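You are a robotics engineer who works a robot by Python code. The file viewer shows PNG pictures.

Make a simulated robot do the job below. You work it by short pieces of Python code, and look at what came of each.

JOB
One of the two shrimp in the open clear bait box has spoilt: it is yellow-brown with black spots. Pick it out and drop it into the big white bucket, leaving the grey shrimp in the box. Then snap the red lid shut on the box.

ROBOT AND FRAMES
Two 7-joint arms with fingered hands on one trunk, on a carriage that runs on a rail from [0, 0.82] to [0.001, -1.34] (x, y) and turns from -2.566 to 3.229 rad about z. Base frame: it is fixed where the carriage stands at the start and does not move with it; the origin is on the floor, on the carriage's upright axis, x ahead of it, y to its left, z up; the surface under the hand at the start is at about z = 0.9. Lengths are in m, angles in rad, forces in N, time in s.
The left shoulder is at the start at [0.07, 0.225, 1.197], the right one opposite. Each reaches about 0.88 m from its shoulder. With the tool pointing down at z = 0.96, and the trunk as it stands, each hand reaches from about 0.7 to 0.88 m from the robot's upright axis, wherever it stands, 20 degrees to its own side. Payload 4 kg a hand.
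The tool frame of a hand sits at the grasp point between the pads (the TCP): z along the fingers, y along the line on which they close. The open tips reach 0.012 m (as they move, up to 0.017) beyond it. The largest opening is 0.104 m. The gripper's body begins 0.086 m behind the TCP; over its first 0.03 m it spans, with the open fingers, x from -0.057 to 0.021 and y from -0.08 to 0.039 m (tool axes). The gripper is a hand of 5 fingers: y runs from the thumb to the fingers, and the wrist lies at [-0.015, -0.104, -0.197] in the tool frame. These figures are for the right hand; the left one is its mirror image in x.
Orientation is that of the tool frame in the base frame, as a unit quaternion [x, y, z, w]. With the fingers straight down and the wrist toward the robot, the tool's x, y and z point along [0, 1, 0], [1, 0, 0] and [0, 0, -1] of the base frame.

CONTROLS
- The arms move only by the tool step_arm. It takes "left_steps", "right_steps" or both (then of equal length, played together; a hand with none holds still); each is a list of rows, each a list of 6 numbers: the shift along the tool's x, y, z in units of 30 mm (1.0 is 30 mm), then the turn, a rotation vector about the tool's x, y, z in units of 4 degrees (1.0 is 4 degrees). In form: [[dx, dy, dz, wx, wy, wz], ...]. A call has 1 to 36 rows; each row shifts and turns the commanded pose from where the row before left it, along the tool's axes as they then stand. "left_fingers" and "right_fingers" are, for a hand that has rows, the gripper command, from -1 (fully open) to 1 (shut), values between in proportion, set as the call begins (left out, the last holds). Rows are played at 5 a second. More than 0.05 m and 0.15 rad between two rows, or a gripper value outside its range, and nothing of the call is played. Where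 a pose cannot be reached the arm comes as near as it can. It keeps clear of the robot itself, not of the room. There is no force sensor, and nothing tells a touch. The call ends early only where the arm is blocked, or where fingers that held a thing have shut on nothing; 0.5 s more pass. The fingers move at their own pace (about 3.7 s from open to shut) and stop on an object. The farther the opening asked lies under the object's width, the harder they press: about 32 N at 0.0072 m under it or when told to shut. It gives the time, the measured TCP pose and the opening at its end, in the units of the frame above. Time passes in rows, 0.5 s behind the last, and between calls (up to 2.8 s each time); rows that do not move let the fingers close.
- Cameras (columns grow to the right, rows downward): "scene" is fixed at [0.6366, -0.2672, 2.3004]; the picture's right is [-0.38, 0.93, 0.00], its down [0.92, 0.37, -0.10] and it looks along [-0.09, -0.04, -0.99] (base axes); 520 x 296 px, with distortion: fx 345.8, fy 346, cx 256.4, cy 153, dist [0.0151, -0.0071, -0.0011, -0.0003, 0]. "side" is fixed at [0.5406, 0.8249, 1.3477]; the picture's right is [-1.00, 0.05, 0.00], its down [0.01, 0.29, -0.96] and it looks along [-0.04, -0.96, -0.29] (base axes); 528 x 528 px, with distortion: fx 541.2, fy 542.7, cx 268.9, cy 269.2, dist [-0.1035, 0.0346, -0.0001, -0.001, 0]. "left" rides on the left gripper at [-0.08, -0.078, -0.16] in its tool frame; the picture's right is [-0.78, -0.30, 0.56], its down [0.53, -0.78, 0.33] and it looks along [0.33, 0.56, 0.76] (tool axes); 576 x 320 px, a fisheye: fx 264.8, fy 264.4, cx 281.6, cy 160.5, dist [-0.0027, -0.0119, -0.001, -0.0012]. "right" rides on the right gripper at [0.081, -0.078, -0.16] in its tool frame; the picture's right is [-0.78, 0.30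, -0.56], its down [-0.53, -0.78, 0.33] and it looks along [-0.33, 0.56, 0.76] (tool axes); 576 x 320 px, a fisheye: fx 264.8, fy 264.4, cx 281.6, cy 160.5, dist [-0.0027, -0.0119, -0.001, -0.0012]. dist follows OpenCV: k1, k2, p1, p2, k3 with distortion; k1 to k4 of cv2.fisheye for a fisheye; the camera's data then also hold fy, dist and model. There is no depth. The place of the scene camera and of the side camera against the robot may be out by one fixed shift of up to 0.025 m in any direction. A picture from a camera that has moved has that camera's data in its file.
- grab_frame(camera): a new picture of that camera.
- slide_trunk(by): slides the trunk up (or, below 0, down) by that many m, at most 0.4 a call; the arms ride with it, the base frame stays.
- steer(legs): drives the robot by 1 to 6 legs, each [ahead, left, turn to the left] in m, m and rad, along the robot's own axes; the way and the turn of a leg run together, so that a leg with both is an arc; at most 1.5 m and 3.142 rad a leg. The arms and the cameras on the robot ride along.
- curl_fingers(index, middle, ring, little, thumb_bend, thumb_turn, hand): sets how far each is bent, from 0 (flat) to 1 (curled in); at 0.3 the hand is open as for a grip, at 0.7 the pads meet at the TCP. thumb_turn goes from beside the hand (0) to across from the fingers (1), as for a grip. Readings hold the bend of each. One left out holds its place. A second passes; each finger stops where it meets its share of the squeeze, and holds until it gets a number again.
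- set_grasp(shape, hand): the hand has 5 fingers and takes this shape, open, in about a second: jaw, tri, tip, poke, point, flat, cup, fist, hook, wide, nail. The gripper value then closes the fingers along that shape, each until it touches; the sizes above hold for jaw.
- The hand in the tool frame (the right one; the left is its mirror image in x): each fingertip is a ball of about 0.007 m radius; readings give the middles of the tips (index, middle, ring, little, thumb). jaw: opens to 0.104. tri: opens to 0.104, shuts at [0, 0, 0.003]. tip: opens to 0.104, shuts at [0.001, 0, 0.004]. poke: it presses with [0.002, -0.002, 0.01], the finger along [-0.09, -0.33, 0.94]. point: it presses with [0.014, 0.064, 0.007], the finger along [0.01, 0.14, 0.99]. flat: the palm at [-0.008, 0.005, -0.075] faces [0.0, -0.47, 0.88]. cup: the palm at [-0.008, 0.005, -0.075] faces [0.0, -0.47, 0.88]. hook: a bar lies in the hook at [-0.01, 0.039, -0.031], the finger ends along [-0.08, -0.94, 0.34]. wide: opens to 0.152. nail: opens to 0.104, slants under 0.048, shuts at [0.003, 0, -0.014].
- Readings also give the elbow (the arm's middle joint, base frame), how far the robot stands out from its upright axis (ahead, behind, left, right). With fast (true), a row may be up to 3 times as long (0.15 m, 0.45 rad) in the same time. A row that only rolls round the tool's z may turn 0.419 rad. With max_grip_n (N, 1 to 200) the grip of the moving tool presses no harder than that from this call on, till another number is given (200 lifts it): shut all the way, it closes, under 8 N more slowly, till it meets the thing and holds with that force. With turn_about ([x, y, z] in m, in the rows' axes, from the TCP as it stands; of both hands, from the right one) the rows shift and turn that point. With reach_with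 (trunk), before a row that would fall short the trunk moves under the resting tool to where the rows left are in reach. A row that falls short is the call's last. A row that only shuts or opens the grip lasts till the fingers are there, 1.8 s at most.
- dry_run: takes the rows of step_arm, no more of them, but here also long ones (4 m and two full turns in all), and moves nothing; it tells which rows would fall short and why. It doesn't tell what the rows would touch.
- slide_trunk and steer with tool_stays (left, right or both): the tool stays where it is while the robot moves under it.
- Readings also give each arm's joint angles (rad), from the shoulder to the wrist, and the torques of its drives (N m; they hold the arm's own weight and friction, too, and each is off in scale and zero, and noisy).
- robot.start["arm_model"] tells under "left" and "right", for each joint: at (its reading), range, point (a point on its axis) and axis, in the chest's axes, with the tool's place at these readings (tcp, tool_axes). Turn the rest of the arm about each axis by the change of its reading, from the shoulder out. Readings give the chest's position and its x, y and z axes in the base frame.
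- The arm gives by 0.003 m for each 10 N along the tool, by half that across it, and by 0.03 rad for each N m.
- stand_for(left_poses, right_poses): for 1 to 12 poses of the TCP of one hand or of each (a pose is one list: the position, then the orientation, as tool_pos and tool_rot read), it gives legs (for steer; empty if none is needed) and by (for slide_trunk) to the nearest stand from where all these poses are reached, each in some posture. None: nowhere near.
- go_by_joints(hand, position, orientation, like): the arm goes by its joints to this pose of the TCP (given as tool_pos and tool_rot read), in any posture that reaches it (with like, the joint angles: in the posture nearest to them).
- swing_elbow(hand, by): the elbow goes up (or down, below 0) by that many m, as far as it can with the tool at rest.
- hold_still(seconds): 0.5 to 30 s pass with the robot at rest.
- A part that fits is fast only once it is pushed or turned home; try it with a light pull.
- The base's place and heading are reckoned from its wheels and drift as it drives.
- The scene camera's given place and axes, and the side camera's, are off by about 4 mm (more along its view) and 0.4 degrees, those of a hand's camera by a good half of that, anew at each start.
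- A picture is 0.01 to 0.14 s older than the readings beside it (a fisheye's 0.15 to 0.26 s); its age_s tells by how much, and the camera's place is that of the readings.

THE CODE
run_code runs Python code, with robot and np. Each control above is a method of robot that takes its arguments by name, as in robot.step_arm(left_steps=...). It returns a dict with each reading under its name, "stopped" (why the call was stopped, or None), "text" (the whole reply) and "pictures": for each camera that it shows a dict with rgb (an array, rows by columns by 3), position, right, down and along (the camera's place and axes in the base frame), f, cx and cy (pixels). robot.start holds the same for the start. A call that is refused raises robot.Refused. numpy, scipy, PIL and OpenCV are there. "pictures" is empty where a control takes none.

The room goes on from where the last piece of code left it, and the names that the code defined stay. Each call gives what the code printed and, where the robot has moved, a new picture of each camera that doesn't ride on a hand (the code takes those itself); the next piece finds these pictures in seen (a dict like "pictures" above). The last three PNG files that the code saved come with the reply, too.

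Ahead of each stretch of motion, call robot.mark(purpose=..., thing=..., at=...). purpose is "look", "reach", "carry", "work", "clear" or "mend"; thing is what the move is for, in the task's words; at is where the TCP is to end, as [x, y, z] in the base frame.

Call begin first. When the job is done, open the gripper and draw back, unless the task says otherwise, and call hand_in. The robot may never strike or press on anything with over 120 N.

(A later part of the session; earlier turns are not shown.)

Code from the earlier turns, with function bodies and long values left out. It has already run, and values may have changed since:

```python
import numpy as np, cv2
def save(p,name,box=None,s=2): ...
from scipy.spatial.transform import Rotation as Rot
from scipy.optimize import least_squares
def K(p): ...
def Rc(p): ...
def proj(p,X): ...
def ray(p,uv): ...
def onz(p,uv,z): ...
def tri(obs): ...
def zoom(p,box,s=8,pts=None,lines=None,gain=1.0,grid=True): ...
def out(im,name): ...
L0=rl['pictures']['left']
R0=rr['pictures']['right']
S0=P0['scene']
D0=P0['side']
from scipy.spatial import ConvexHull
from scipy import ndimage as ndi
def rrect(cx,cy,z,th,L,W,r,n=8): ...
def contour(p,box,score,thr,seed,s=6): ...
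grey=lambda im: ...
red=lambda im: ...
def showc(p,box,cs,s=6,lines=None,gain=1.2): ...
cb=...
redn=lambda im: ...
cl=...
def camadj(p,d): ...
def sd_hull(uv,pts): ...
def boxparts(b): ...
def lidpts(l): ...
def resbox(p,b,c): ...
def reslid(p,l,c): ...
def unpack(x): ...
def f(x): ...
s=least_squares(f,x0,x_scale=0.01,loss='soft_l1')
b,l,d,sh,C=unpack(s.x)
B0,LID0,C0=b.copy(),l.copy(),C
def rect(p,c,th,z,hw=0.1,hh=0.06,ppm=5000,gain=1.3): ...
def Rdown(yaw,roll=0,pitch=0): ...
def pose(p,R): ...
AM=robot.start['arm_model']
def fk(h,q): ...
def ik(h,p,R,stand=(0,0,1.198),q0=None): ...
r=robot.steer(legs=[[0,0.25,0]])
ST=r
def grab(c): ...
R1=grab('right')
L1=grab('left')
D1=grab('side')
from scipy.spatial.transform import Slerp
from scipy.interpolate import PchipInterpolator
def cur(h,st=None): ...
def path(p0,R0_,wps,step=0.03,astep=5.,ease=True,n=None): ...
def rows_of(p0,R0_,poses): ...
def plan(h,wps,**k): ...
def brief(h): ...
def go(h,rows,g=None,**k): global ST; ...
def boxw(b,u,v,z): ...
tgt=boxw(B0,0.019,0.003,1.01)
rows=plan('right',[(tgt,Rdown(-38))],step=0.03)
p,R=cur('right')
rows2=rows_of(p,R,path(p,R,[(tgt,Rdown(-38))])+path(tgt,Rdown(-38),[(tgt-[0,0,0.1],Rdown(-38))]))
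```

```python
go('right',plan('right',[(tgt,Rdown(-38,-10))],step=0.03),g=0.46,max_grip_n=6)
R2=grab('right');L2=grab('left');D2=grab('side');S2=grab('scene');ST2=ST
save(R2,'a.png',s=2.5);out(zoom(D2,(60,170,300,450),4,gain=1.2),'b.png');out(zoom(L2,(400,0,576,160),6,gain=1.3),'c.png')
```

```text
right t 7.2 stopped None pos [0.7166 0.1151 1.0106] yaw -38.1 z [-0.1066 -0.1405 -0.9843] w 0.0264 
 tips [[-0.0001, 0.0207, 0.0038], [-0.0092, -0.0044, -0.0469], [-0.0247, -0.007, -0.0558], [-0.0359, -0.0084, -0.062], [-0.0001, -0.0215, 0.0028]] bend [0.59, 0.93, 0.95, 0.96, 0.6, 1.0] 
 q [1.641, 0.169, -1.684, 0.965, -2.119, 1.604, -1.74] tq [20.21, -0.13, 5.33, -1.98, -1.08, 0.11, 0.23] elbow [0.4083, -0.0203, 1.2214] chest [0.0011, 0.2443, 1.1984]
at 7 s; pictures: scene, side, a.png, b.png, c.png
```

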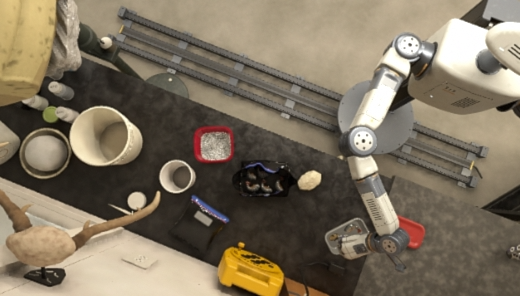

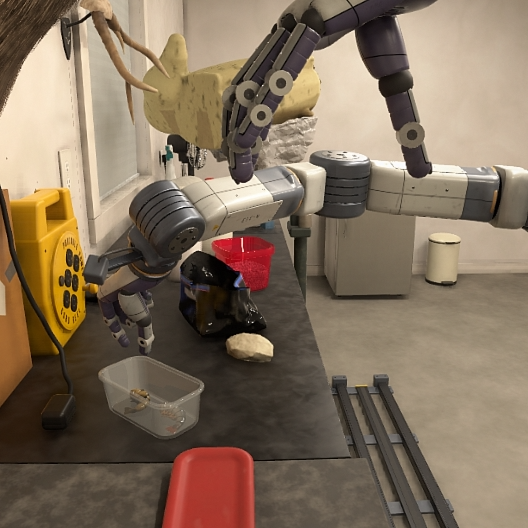

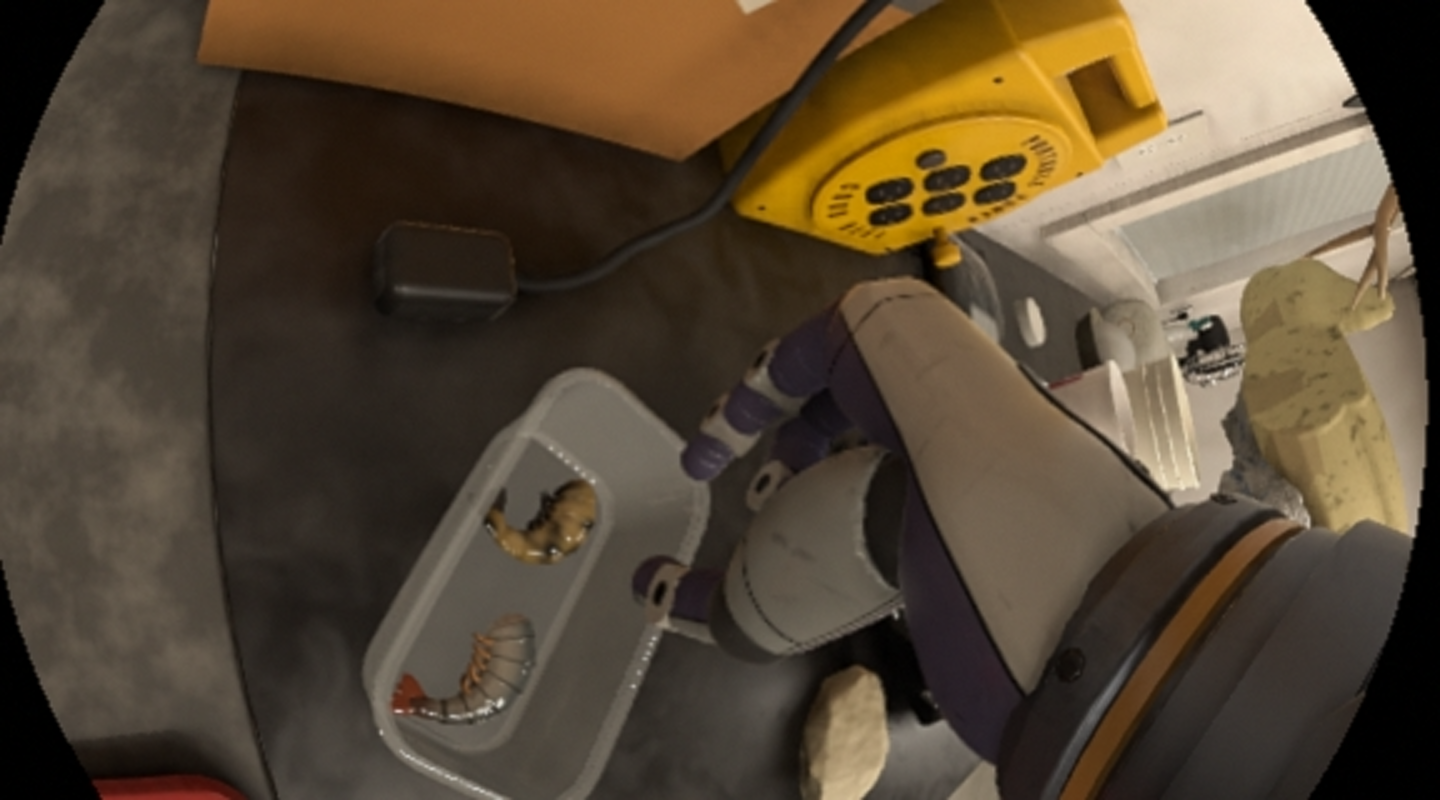

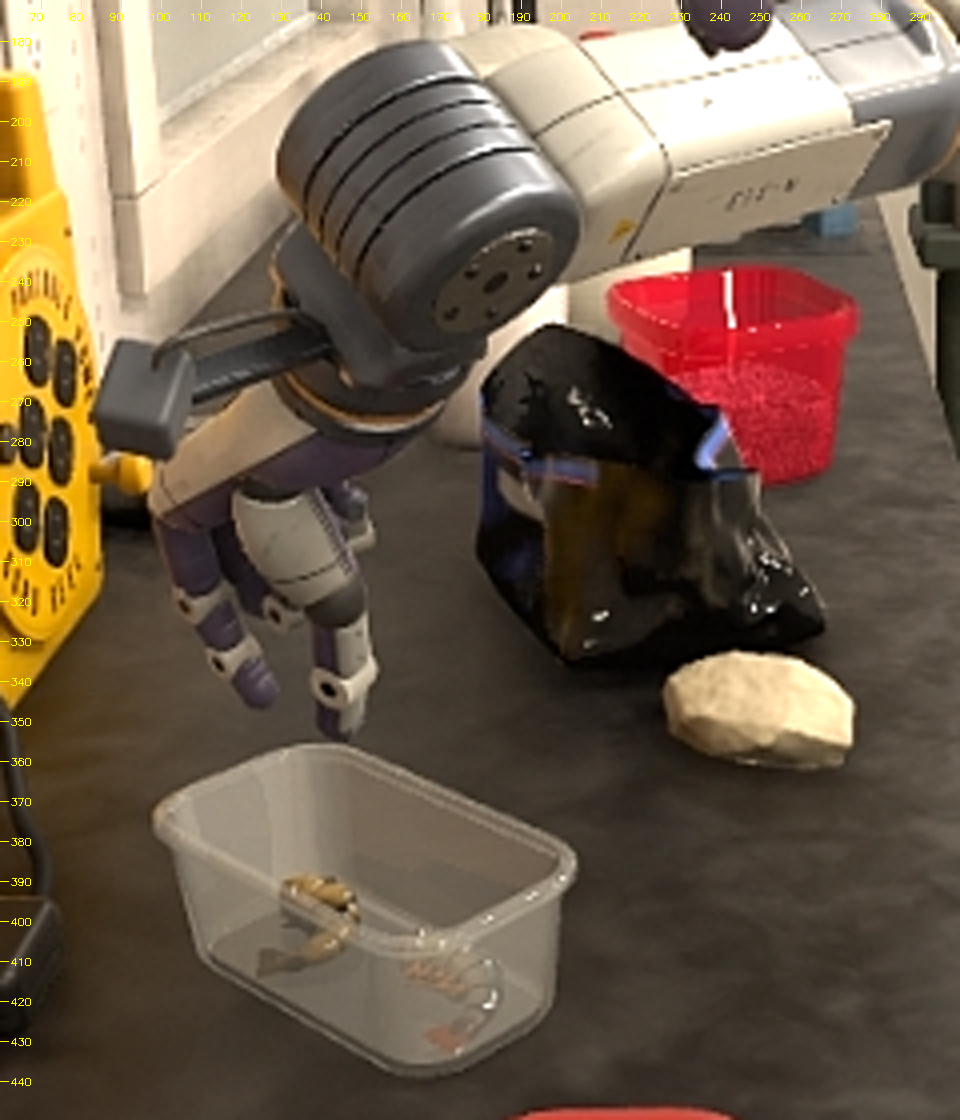

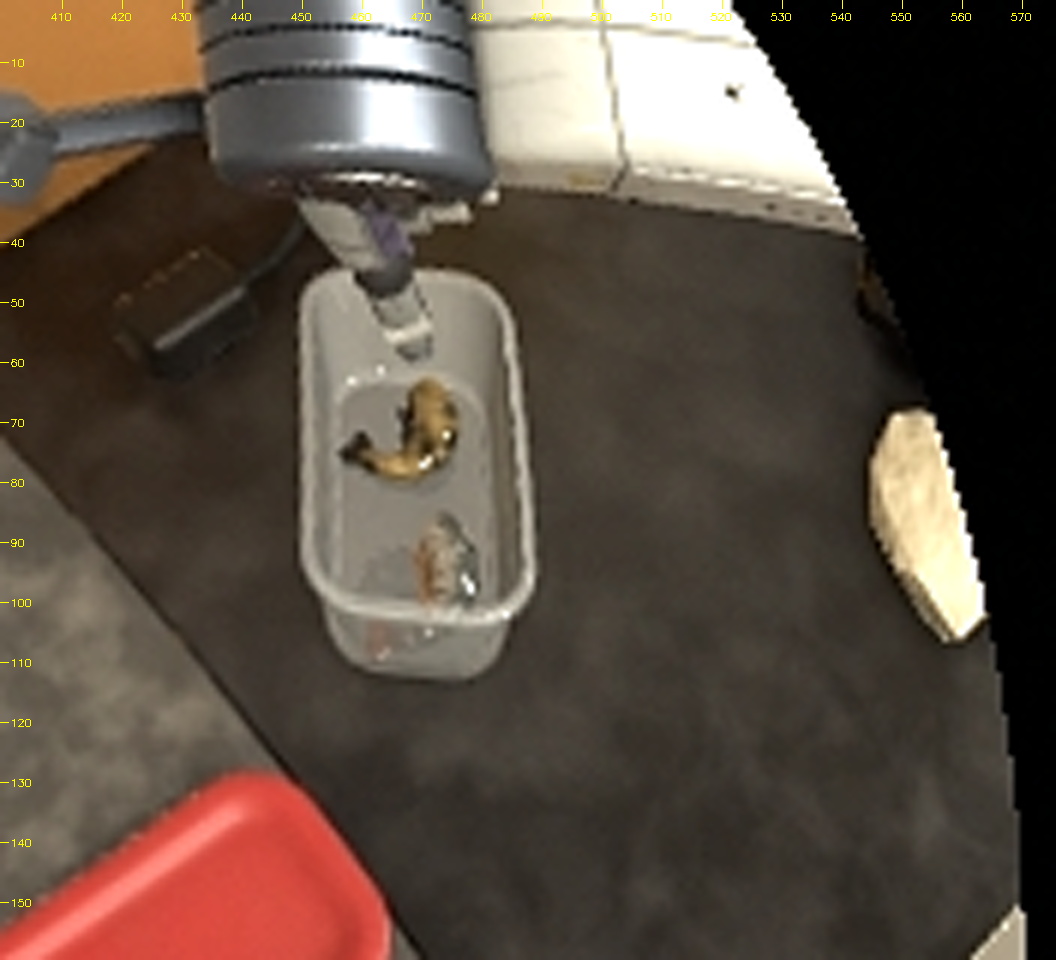

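```python
def tipsw(h,st=None):
    st=st or ST;p,R=cur(h,st);return p+R.apply(np.array(st[h+'_fingertips']))
T=tipsw('right')
dD=np.r_[d[2][:3]+sh,d[2][3:]];dS=np.r_[d[3][:3]+sh,d[3][3:]]
print(proj(R2,T),proj(camadj(D2,dD),T),proj(L2,T))
out(zoom(R2,(135,120,345,320),5,pts=T,lines=boxparts(B0),gain=1.7),'a.png')
out(zoom(camadj(D2,dD),(90,275,170,365),11,pts=T,gain=1.6),'b.png')
out(zoom(R2,(240,120,340,260),7,pts=T,gain=2),'c.png')
```

```text
[[282.6443 187.9783]
 [329.2181 208.5883]
 [355.9846 220.5657]
 [374.5477 228.1794]
 [265.8337 236.9409]] [[127.8289 341.3153]
 [136.7021 312.0575]
 [144.724  301.972 ]
 [150.2616 294.844 ]
 [147.4354 348.1099]] [[462.8072  42.4602]
 [462.9826  34.0213]
 [469.2732  30.7929]
 [473.9047  28.3333]
 [465.1396  56.8845]]
at 7 s; pictures: a.png, b.png, c.png
```

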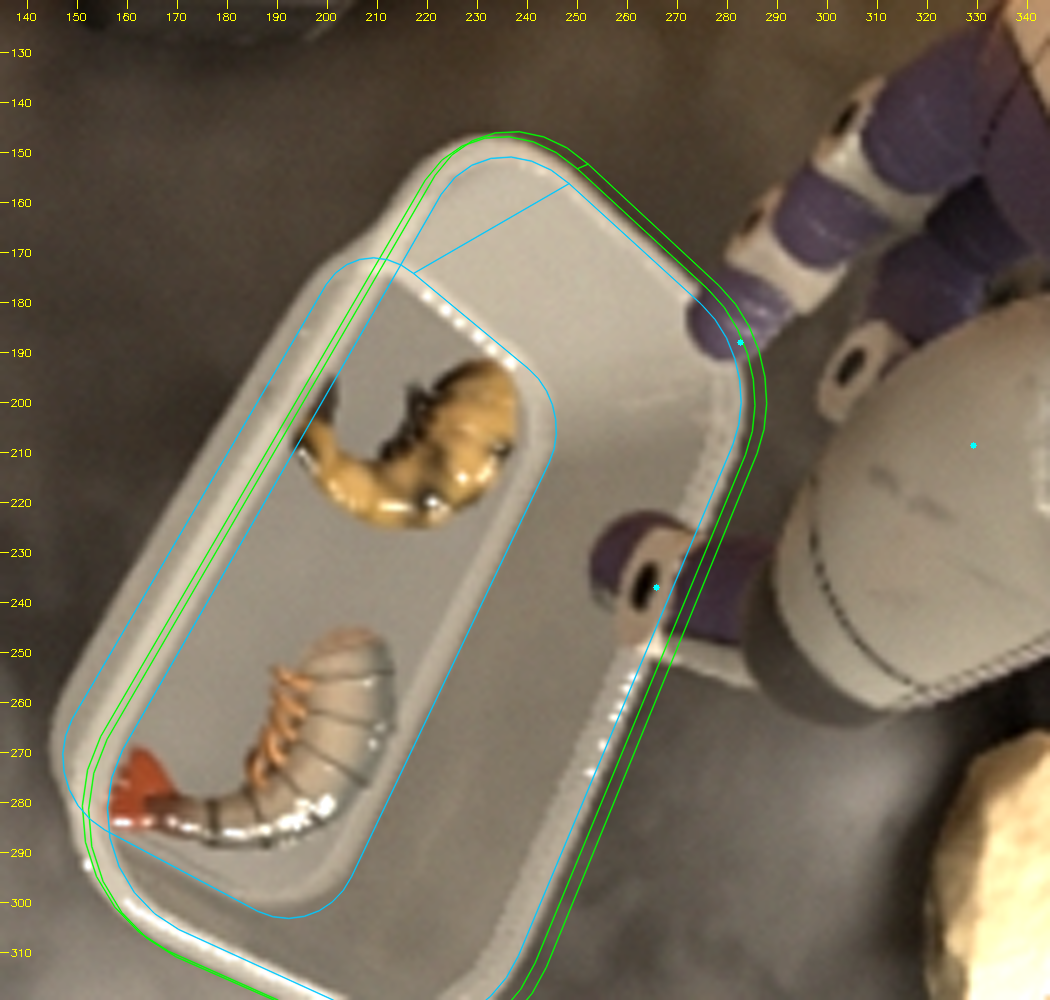

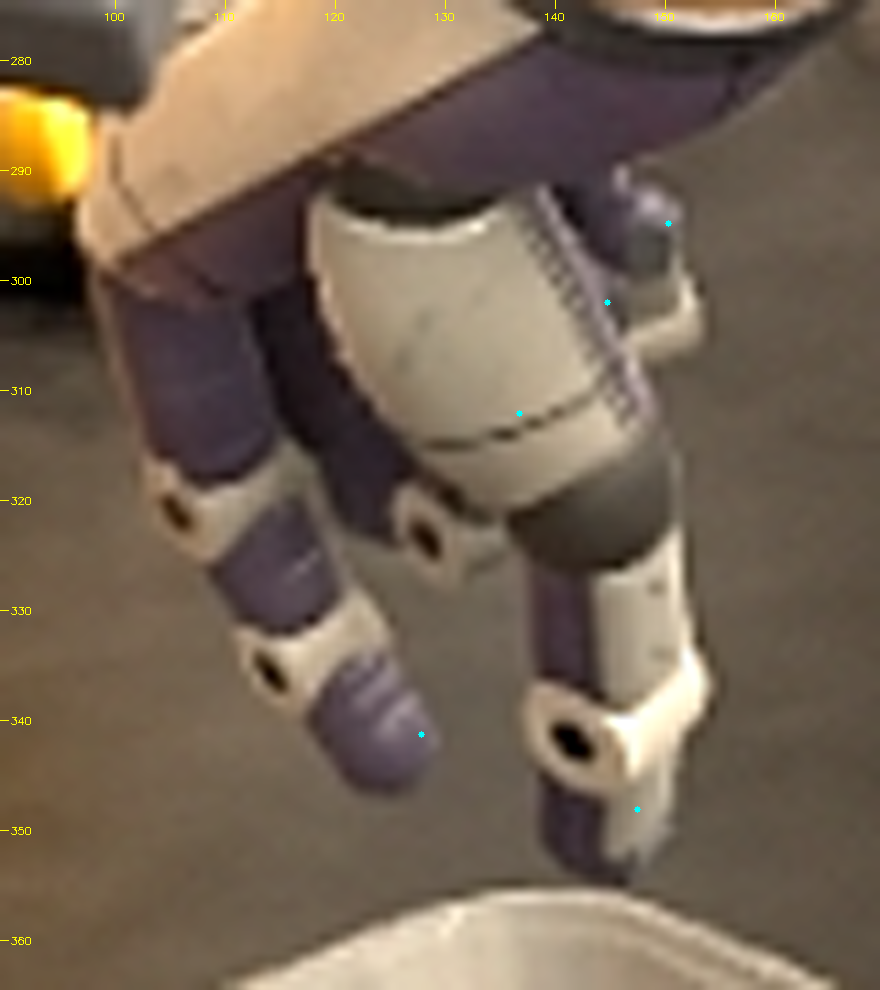

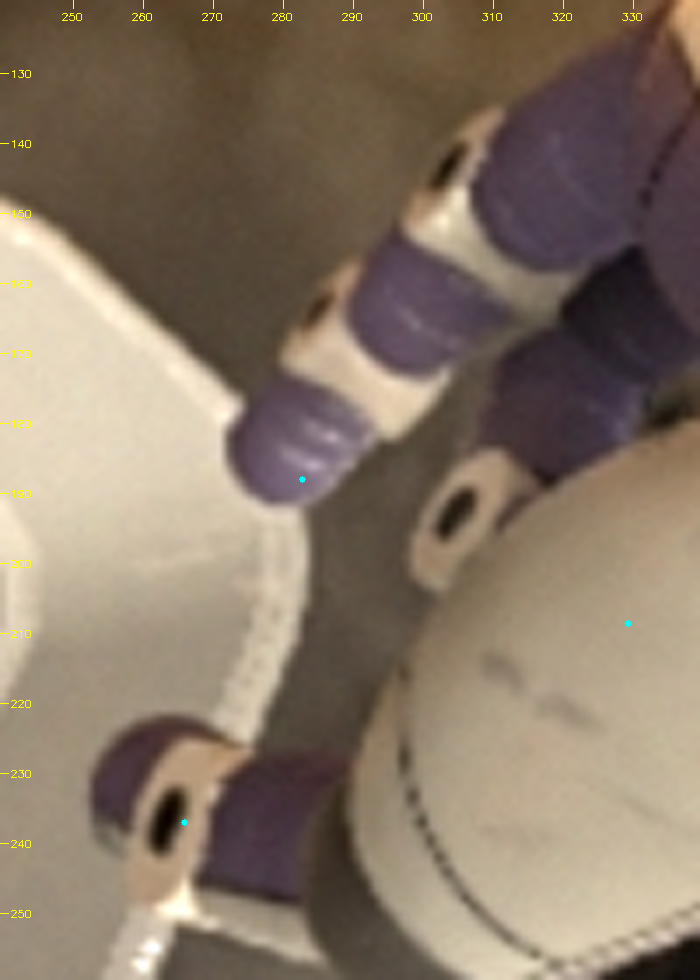

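```python
cbR2=contour(R2,(138,140,290,320),grey,72,(215,250))
c=cbR2; cbR2=c[~((c[:,0]>250)&(c[:,1]>174)&(c[:,1]<196))&~((c[:,0]>245)&(c[:,1]>216)&(c[:,1]<262))]
cbR1=contour(R1,(132,112,218,175),grey,80,(175,145))
cbL1=contour(L1,(443,38,496,120),grey,76,(468,85))
clR1=contour(R1,(42,96,124,172),redn,.27,(82,135))
clL1=contour(L1,(380,122,472,206),redn,.27,(425,165))
out(np.hstack([showc(R2,(135,120,345,320),[cbR2],4),showc(L1,(375,20,505,220),[cbL1,clL1],4)]),'a.png')
out(showc(R1,(40,90,225,180),[cbR1,clR1],6),'b.png')
def mount(p,m,noise=np.zeros(6),drift=None):
    A=Rc(p).T
    q=camadj(p,np.r_[A@m[:3],A@m[3:]]+noise)
    if drift is not None:
        (dx,dy,dt),yb=drift;o=np.array([0,yb,0]);Rz=Rot.from_euler('z',dt)
        q=camadj(q,np.r_[Rz.apply(q['position']-o)+o-q['position']+[dx,dy,0],0,0,dt])
    return q
def unpack2(x):
    b=x[:11];l=x[11:19];d=x[19:43].reshape(4,6);sh=x[43:46];dr=x[46:49];nz=x[49:79].reshape(5,6);bias=x[79:81]
    C={'D':camadj(D0,np.r_[d[2][:3]+sh,d[2][3:]]),'S':camadj(S0,np.r_[d[3][:3]+sh,d[3][3:]]),
       'L':mount(L0,d[0],nz[0],(dr,0)),'R':mount(R0,d[1],nz[1],(dr,0)),'L1':mount(L1,d[0],nz[2]),'R1':mount(R1,d[1],nz[3]),'R2':mount(R2,d[1],nz[4])}
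    return b,l,d,sh,dr,nz,bias,C
cb.update(L1=cbL1,R1=cbR1,R2=cbR2);cl.update(L1=clL1,R1=clR1)
T2=T.copy()
def f2(x):
    b,l,d,sh,dr,nz,bias,C=unpack2(x);r=[]
    for k in cb: r.append((resbox(C[k],b,cb[k])-bias[0])/0.9)
    for k in cl: r.append((reslid(C[k],l,cl[k])-bias[1])/0.9)
    r.append(((proj(C['R2'],T2[[0,4]])-[(280.5,183.5),(263.5,232.5)])/1.0).ravel())
    r.append(((proj(C['D'],T2[[0,4]])-[(124.6,342),(144.6,349)])/0.6).ravel())
    r.append(((proj(C['L1'],T2[[4]])-[(468.7,57.2)])/0.7).ravel())
    sg=np.array([[.002]*3+[.004]*3]*2+[[.003]*3+[.005]*3]*2)
    r+= [(d/sg).ravel(),sh/0.012,dr/[.002,.004,.003],(nz/([.0005]*3+[.0015]*3)).ravel(),bias/0.4]
    return np.concatenate(r)
s2=least_squares(f2,np.r_[s.x,np.zeros(35)],x_scale=np.r_[np.full(79,0.01),1,1],loss='soft_l1',f_scale=2)
b,l,d,sh,dr,nz,bias,C=unpack2(s2.x)
sg=np.sqrt(np.diag(np.linalg.inv(s2.jac.T@s2.jac)))
print(b,sg[:11]);print(l,sg[11:19]);print(d,sh,dr,bias);print(np.std(s2.fun),s2.fun[-72:-62])
B1,LID1,C1=b.copy(),l.copy(),C; mL,mR=d[0].copy(),d[1].copy();dD=np.r_[d[2][:3]+sh,d[2][3:]];dS=np.r_[d[3][:3]+sh,d[3][3:]]
p,R=cur('right')
for k,(a,bb) in {'idxPIP':((303.7,143.3),(105.7,321)),'idxDIP':((285.3,164),(114,335.5)),'midDIP':((304.5,193),(128.2,323.3)),'thumbIP':((263.5,237),(141.5,341.6)),'thumbMCP':((305,242),(143,319))}.items():
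    X,e=tri([(C['R2'],a),(C['D'],bb)]);print(k,R.inv().apply(X-p),e)
out(rect(C['R2'],B1,B1[2],B1[4]+0.010,ppm=7000,gain=1.7),'c.png')
```

```text
[ 0.7015  0.1252 -0.7401  0.9522  0.893   0.1528  0.0764  0.017   0.1263
  0.0534  0.0037] [0.0008 0.0016 0.0043 0.0019 0.0023 0.0014 0.0013 0.0012 0.0019 0.0015
 0.0021]
[0.6021 0.3301 1.5781 0.9199 0.9033 0.167  0.0946 0.03  ] [0.001  0.0016 0.0041 0.0022 0.0024 0.0014 0.0011 0.0009]
[[ 0.0009 -0.0002  0.0011 -0.0017 -0.0149  0.0006]
 [ 0.0098  0.0001 -0.0064 -0.0103 -0.0049  0.0064]
 [-0.002   0.0013 -0.0169  0.0082 -0.0217  0.0048]
 [ 0.0027 -0.0015  0.0162  0.0023 -0.01   -0.0001]] [ 0.0097 -0.0028 -0.0005] [-0.0039 -0.0002 -0.0064] [2.492  0.8887]
3.3160467907187727 [-9.3524 -0.2356 -9.6881 -2.3009  3.3162 -6.4983  2.5635 -7.3174 -1.169
 -0.7451]
idxPIP [-0.0055  0.0635 -0.0123] [array([-1.8, -3.4]), array([ 2.2, -0.6])]
idxDIP [-0.0042  0.0493  0.008 ] [array([-2.6, -4.1]), array([ 2.8, -1. ])]
midDIP [-0.0137  0.0177 -0.0181] [array([-5.2, -5. ]), array([ 3.2, -2.2])]
thumbIP [ 0.0017 -0.0245 -0.0082] [array([-5.9, -5.7]), array([ 3.4, -2.4])]
thumbMCP [-0.0086 -0.027  -0.0413] [array([-8.7, -5.7]), array([ 3.2, -3.4])]
at 7 s; pictures: a.png, b.png, c.png
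```

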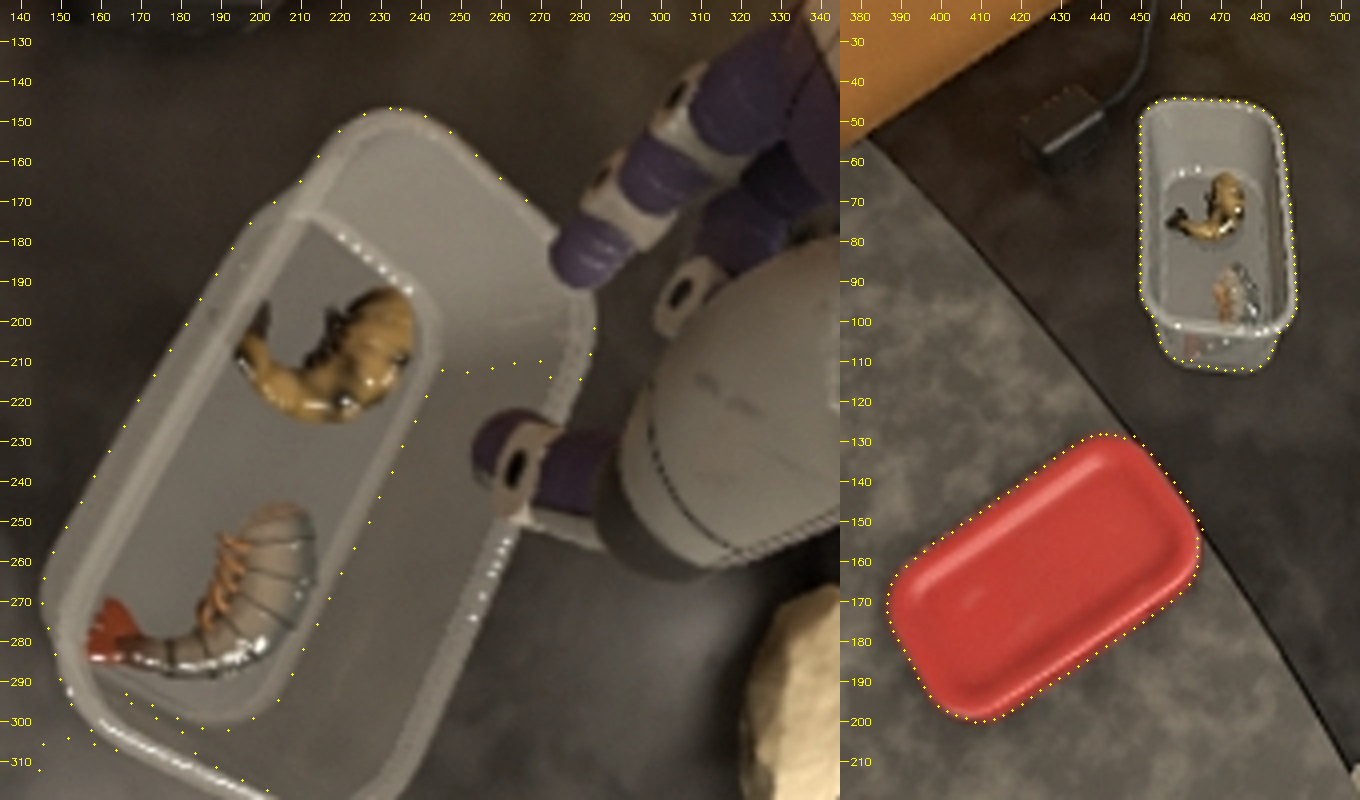

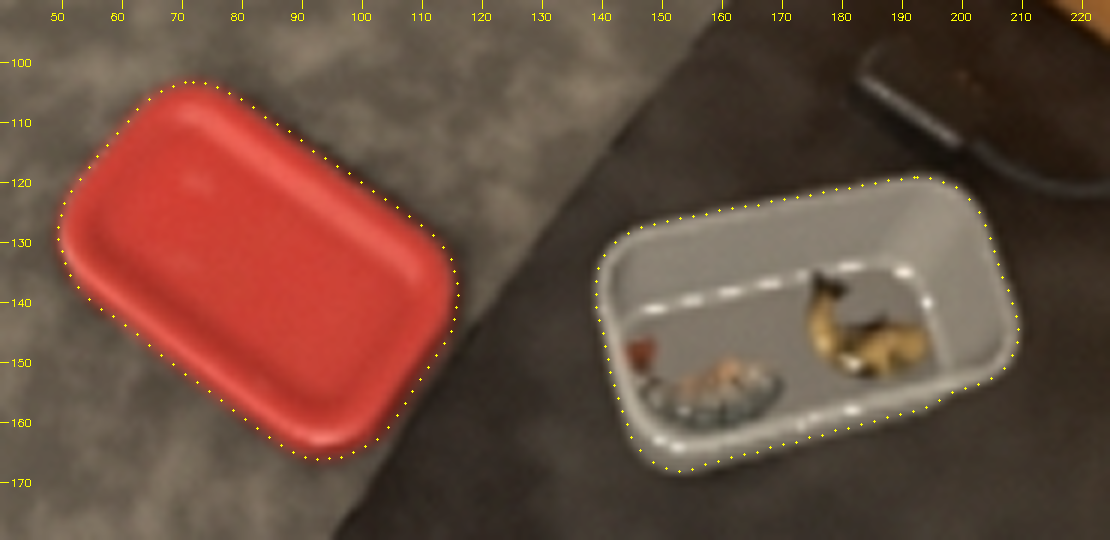

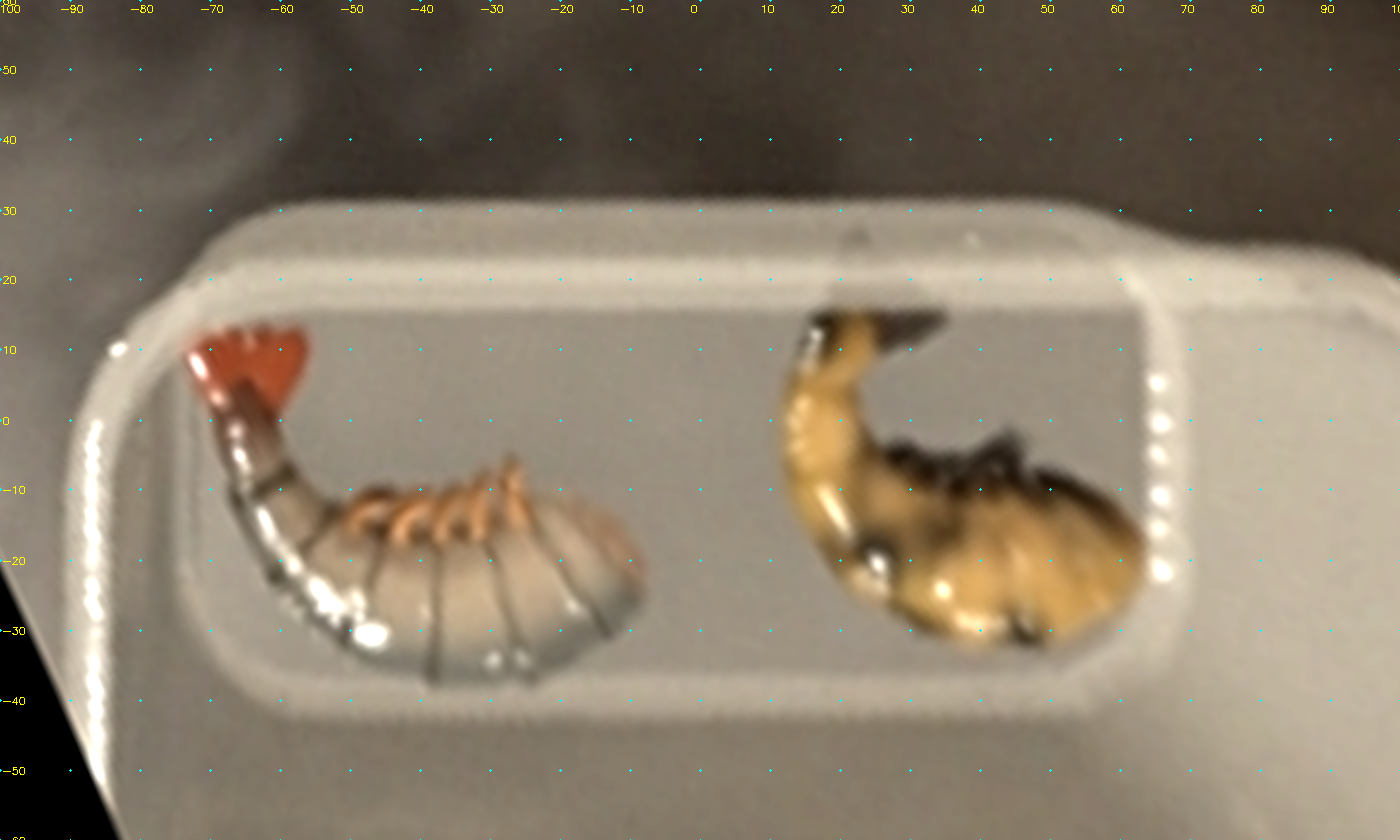

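```python
def silh(p,parts,step=4):
    uvs=[proj(p,x) for x in parts];res=[]
    for i,uv in enumerate(uvs):
        h=ConvexHull(uv);V=uv[h.vertices];V=np.vstack([V,V[:1]])
        dd=np.r_[0,np.cumsum(np.linalg.norm(np.diff(V,axis=0),axis=1))]
        t=np.arange(0,dd[-1],step);I=lambda t:np.c_[np.interp(t%dd[-1],dd,V[:,0]),np.interp(t%dd[-1],dd,V[:,1])]
        P=I(t);Tn=I(t+1.5)-I(t-1.5);N=np.c_[Tn[:,1],-Tn[:,0]];N/=np.linalg.norm(N,axis=1,keepdims=True)
        ok=np.ones(len(P),bool)
        for j,o in enumerate(uvs):
            if j!=i: ok&=sd_hull(o,P)>0
        res.append(np.c_[P,N][ok])
    return np.vstack(res)
def edges(p,PN,score,rng=4,minj=4):
    im=ndi.gaussian_filter(score(p['rgb'].astype(float)),0.5);H,W=im.shape;o=[]
    ts=np.arange(-rng,rng+.01,0.2)
    for x,y,nx,ny in PN:
        if not(rng+2<x<W-rng-2 and rng+2<y<H-rng-2):continue
        pr=np.mean([ndi.map_coordinates(im,[y+ny*ts+k*nx,x+nx*ts-k*ny],order=3,prefilter=False) for k in(-1,0,1)],0)
        g=-np.gradient(pr,0.2);i=g.argmax()
        if g[i]>minj and 0<i<len(ts)-1:o.append((x+nx*ts[i],y+ny*ts[i]))
    return np.array(o)
PN=silh(R2,boxparts(B0),6);PN[:,:2]+=[-2.5,-1]
c=edges(R2,PN,grey,4,3)
cb['R2']=c[~((c[:,0]>250)&(c[:,1]>172)&(c[:,1]<196))&~((c[:,0]>245)&(c[:,1]>220)&(c[:,1]<256))]
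s2=least_squares(f2,np.r_[s.x,np.zeros(35)],x_scale=np.r_[np.full(79,0.01),1,1],loss='soft_l1',f_scale=2)
b,l,d,sh,dr,nz,bias,C=unpack2(s2.x)
sg=np.sqrt(np.diag(np.linalg.inv(s2.jac.T@s2.jac)))
print(b,sg[:11]);print(l,sg[11:19]);print(d,sh,dr,bias);print(np.std(s2.fun),s2.fun[-72:-62])
B1,LID1,C1=b.copy(),l.copy(),C; mL,mR=d[0].copy(),d[1].copy();dD=np.r_[d[2][:3]+sh,d[2][3:]];dS=np.r_[d[3][:3]+sh,d[3][3:]]
p,R=cur('right')
for k,(a,bb) in {'idxPIP':((303.7,143.3),(105.7,321)),'idxDIP':((285.3,164),(114,335.5)),'midDIP':((304.5,193),(128.2,323.3)),'thumbIP':((263.5,237),(141.5,341.6)),'thumbMCP':((305,242),(143,319)),'idxtip':((280.5,183.5),(124.6,342)),'thtip':((263.5,232.5),(144.6,349))}.items():
    X,e=tri([(C['R2'],a),(C['D'],bb)]);print(k,R.inv().apply(X-p),e)
out(showc(C['R2'],(135,120,345,320),[cb['R2']],4,lines=boxparts(B1),gain=1.6),'a.png')
out(rect(C['R2'],B1,B1[2],B1[4]+0.010,ppm=7000,gain=1.7),'c.png')
out(np.vstack([rect(C[k],B1,B1[2],B1[4]+0.010,hh=0.04,ppm=5000,gain=1.4) for k in('R1','L1','D')]),'b.png')
```

```text
[ 0.6981  0.1282 -0.7367  0.9597  0.9023  0.1606  0.0891  0.0249  0.1414
  0.0716  0.0201] [0.0006 0.0011 0.0039 0.0011 0.0015 0.0012 0.001  0.001  0.0015 0.0011
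 0.0014]
[0.5995 0.3301 1.5767 0.9249 0.9089 0.1675 0.096  0.0309] [0.0008 0.0012 0.0039 0.0015 0.0018 0.0012 0.0009 0.0009]
[[-0.0001 -0.0011  0.0015 -0.0045 -0.0111  0.0001]
 [ 0.003   0.0016 -0.0051 -0.0045 -0.0005  0.007 ]
 [-0.0017  0.0006 -0.0019  0.003  -0.0097  0.002 ]
 [ 0.0025 -0.0003  0.0013  0.0049 -0.006   0.0013]] [ 0.0129  0.0044 -0.0105] [-0.0034  0.0025 -0.0049] [0.0288 0.4227]
0.48977538596996123 [-1.9979  0.1839 -1.5126 -1.3134  2.2252 -1.5436  1.3249 -2.06   -1.2095
 -0.9498]
idxPIP [ 0.0085  0.0419 -0.03  ] [array([-0.8, -1.6]), array([ 0.9, -0.2])]
idxDIP [ 0.0062  0.0341 -0.0063] [array([-1.1, -1.8]), array([ 1.1, -0.3])]
midDIP [-0.0033  0.0057 -0.0298] [array([-1.8, -1.8]), array([ 1. , -0.7])]
thumbIP [ 0.0083 -0.0307 -0.0164] [array([-1.9, -1.9]), array([ 1.1, -0.7])]
thumbMCP [-0.001  -0.0335 -0.0486] [array([-2.6, -1.7]), array([ 0.9, -0.9])]
idxtip [-0.0017  0.0242  0.0066] [array([-1.1, -1.5]), array([ 1. , -0.4])]
thtip [-0.0007 -0.0208  0.0044] [array([-1.6, -1.6]), array([ 1. , -0.6])]
at 7 s; pictures: a.png, c.png, b.png
```

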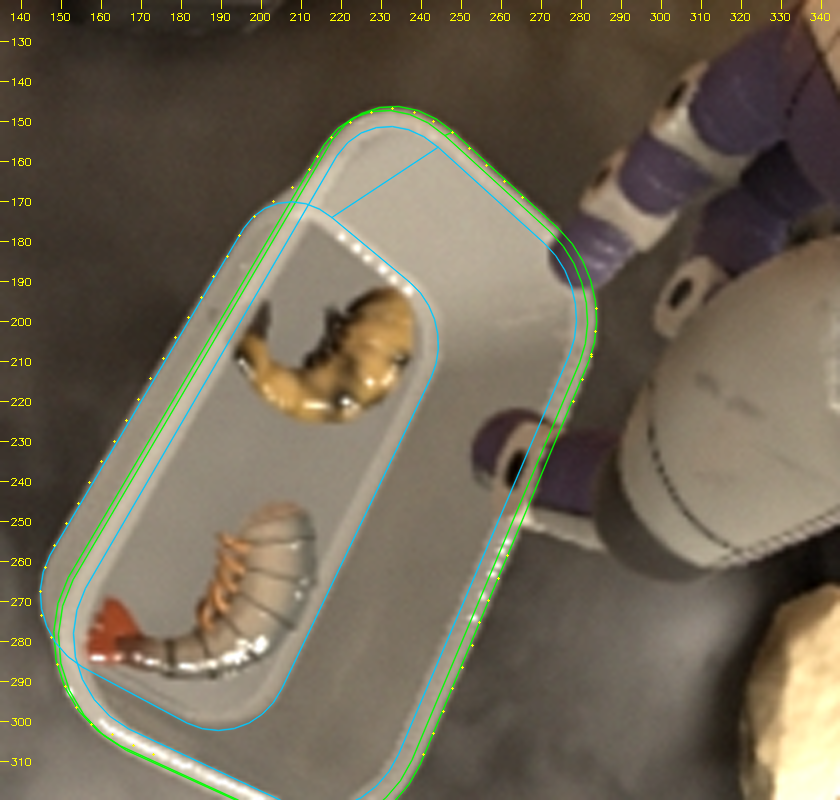

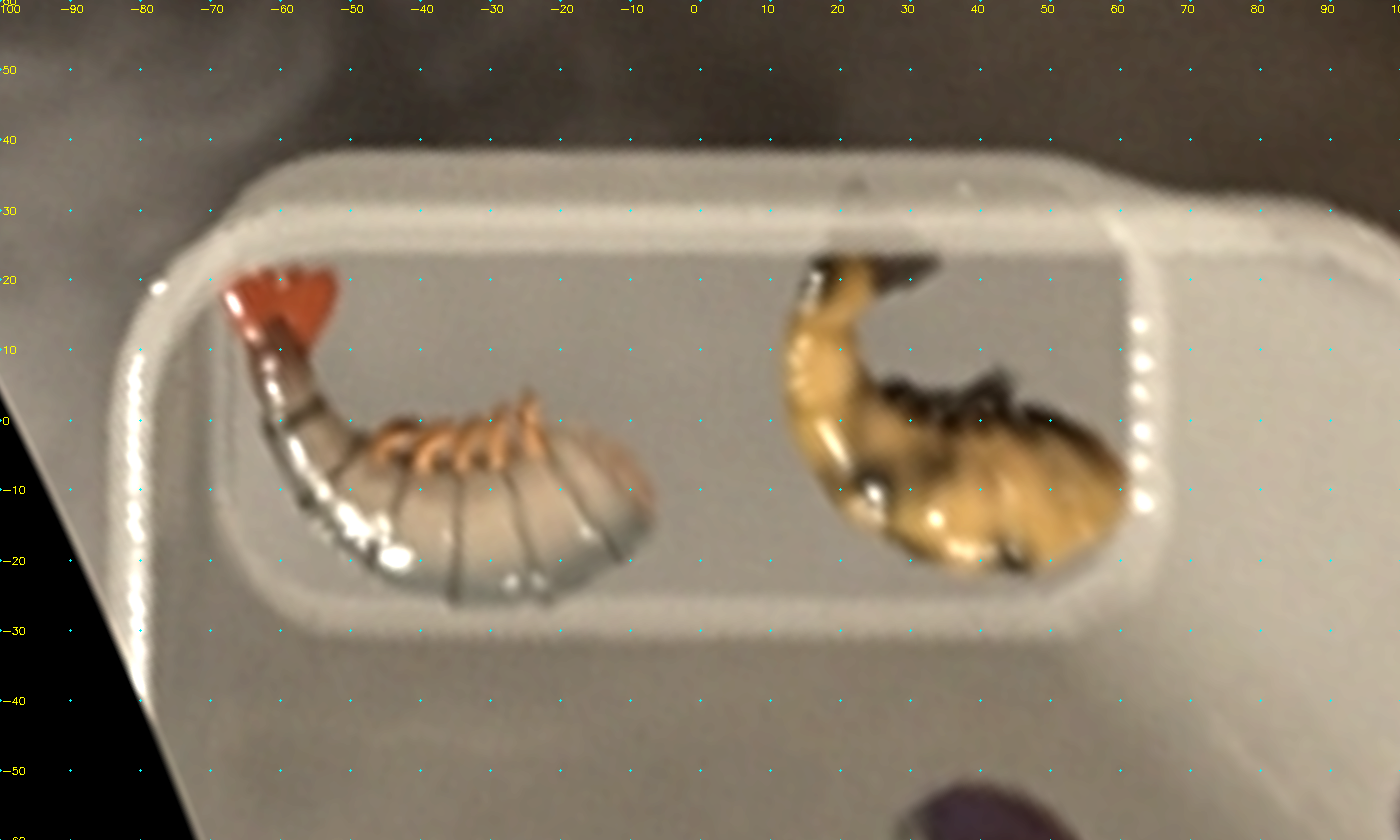

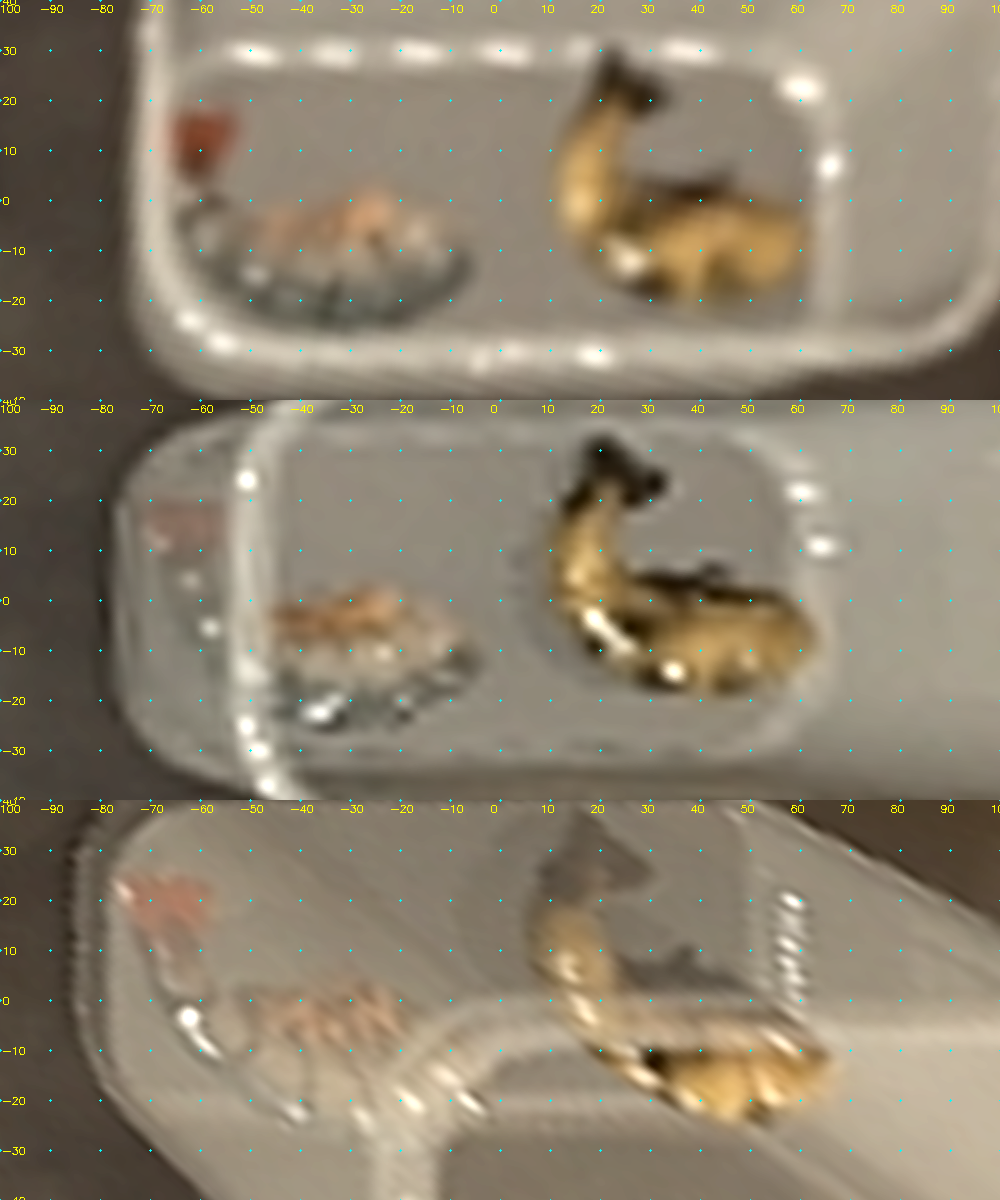

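```python
HM={'it':(0,.021,.004,.007),'iD':(0,.032,-.008,.008),'iP':(0,.040,-.032,.009),'iM':(0,.033,-.053,.009),'tt':(0,-.0215,.003,.0075),'tI':(0,-.031,-.017,.0095),'tM':(0,-.034,-.05,.011),
'mD':(-.011,.005,-.031,.008),'mP':(-.013,.031,-.031,.009),'rD':(-.027,.001,-.039,.008),'rP':(-.03,.026,-.037,.009),'lD':(-.04,0,-.047,.008),'lP':(-.046,.02,-.047,.009)}
def sdrr(u,v,L,W,r):
    q=np.array([abs(u)-(L/2-r),abs(v)-(W/2-r)]);return np.linalg.norm(np.maximum(q,0))+min(q.max(),0)-r
def clear(b,p,R):
    o={}
    for k,(x,y,z,r) in HM.items():
        X=p+R.apply([x,y,z]);c,s_=np.cos(b[2]),np.sin(b[2]);u=c*(X[0]-b[0])+s_*(X[1]-b[1]);v=-s_*(X[0]-b[0])+c*(X[1]-b[1])
        t=np.clip((X[2]-b[4])/(b[3]-b[4]),0,1);dd=-sdrr(u,v,.138+t*.013,.068+t*.0115,.019)
        o[k]=round(1000*(np.hypot(max(dd,0),max(X[2]-b[3],0))-r),1)
    return o
print(tri([(C1['R2'],(162,278)),(C1['D'],(171,429)),(C1['R1'],(146.5,148.5))]))
print(tri([(C1['R2'],(203,217)),(C1['D'],(140.7,406)),(C1['R1'],(176.6,145))]))
for yaw,roll,(u,v) in[(-15,-10,(.0195,.001)),(-5,-10,(.0205,-.001)),(-5,-6,(.0205,-.001)),(0,-6,(.021,-.002)),(5,-6,(.022,-.003))]:
    print(yaw,roll,clear(B1,boxw(B1,u,v,0.916),Rdown(yaw,roll)))
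```

```text
(array([0.6639, 0.1784, 0.9065]), [array([ 0.8, -0.5]), array([-0.2,  0.1]), array([-0.4,  0. ])])
(array([0.7156, 0.1206, 0.9084]), [array([ 1.5, -0.1]), array([0.2, 0.7]), array([-0.2, -0.4])])
-15 -10 {'it': np.float64(18.0), 'iD': np.float64(11.3), 'iP': np.float64(5.3), 'iM': np.float64(8.7), 'tt': np.float64(18.3), 'tI': np.float64(17.0), 'tM': np.float64(22.4), 'mD': np.float64(29.1), 'mP': np.float64(14.8), 'rD': np.float64(15.5), 'rP': np.float64(13.1), 'lD': np.float64(8.1), 'lP': np.float64(10.9)}
-5 -10 {'it': np.float64(16.8), 'iD': np.float64(8.7), 'iP': np.float64(1.9), 'iM': np.float64(6.9), 'tt': np.float64(13.2), 'tI': np.float64(10.2), 'tM': np.float64(14.7), 'mD': np.float64(28.3), 'mP': np.float64(15.6), 'rD': np.float64(15.5), 'rP': np.float64(11.1), 'lD': np.float64(8.8), 'lP': np.float64(10.7)}
-5 -6 {'it': np.float64(16.6), 'iD': np.float64(9.2), 'iP': np.float64(3.7), 'iM': np.float64(9.7), 'tt': np.float64(13.3), 'tI': np.float64(9.2), 'tM': np.float64(12.2), 'mD': np.float64(26.5), 'mP': np.float64(14.2), 'rD': np.float64(13.0), 'rP': np.float64(9.2), 'lD': np.float64(5.2), 'lP': np.float64(7.3)}
0 -6 {'it': np.float64(16.2), 'iD': np.float64(8.1), 'iP': np.float64(2.2), 'iM': np.float64(8.9), 'tt': np.float64(10.9), 'tI': np.float64(6.1), 'tM': np.float64(8.7), 'mD': np.float64(26.2), 'mP': np.float64(14.7), 'rD': np.float64(13.3), 'rP': np.float64(8.4), 'lD': np.float64(6.0), 'lP': np.float64(5.6)}
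5 -6 {'it': np.float64(15.8), 'iD': np.float64(7.1), 'iP': np.float64(0.9), 'iM': np.float64(8.3), 'tt': np.float64(8.6), 'tI': np.float64(3.0), 'tM': np.float64(5.5), 'mD': np.float64(26.0), 'mP': np.float64(15.0), 'rD': np.float64(13.8), 'rP': np.float64(7.4), 'lD': np.float64(6.9), 'lP': np.float64(3.7)}
at 7 s; pictures: none, as the robot has not moved
```

```python
Rg=Rdown(-3,-6);pg=boxw(B1,0.0207,-0.002,0.916)
go('right',plan('right',[(np.r_[pg[:2],0.968],Rdown(-6,-6)),(np.r_[pg[:2],0.938],Rg)],step=0.012,astep=5))
def snap(h='right'):
    H=mount(grab(h),mR if h=='right' else mL);D=camadj(grab('side'),dD);return H,D
R3,D3=snap();L3=mount(grab('left'),mL)
T=tipsw('right')[[0,4]];Tg=T-[0,0,cur('right')[0][2]-0.916]
out(zoom(R3,(170,110,370,320),5,pts=np.vstack([T,Tg]),lines=boxparts(B1),gain=1.7),'a.png')
out(zoom(D3,(85,310,215,445),8,pts=np.vstack([T,Tg]),gain=1.5),'b.png')
out(zoom(L3,(430,20,510,120),9,pts=np.vstack([T,Tg]),gain=1.5),'c.png')
```

```text
right t 9.8 stopped None pos [0.7128 0.1136 0.937 ] yaw -3.1 z [-0.0056 -0.1044 -0.9945] w 0.0264 
 tips [[-0.0001, 0.0207, 0.0038], [-0.0092, -0.0044, -0.0469], [-0.0247, -0.007, -0.0558], [-0.0359, -0.0084, -0.062], [-0.0001, -0.0215, 0.0028]] bend [0.59, 0.93, 0.95, 0.96, 0.6, 1.0] 
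 q [1.534, 0.424, -1.703, 1.288, -2.183, 1.143, -2.072] tq [19.05, 0.28, 7.38, -1.19, -0.94, -0.44, 0.15] elbow [0.3888, -0.1026, 1.1828] chest [0.0009, 0.2442, 1.1984]
at 10 s; pictures: scene, side, a.png, b.png, c.png
```

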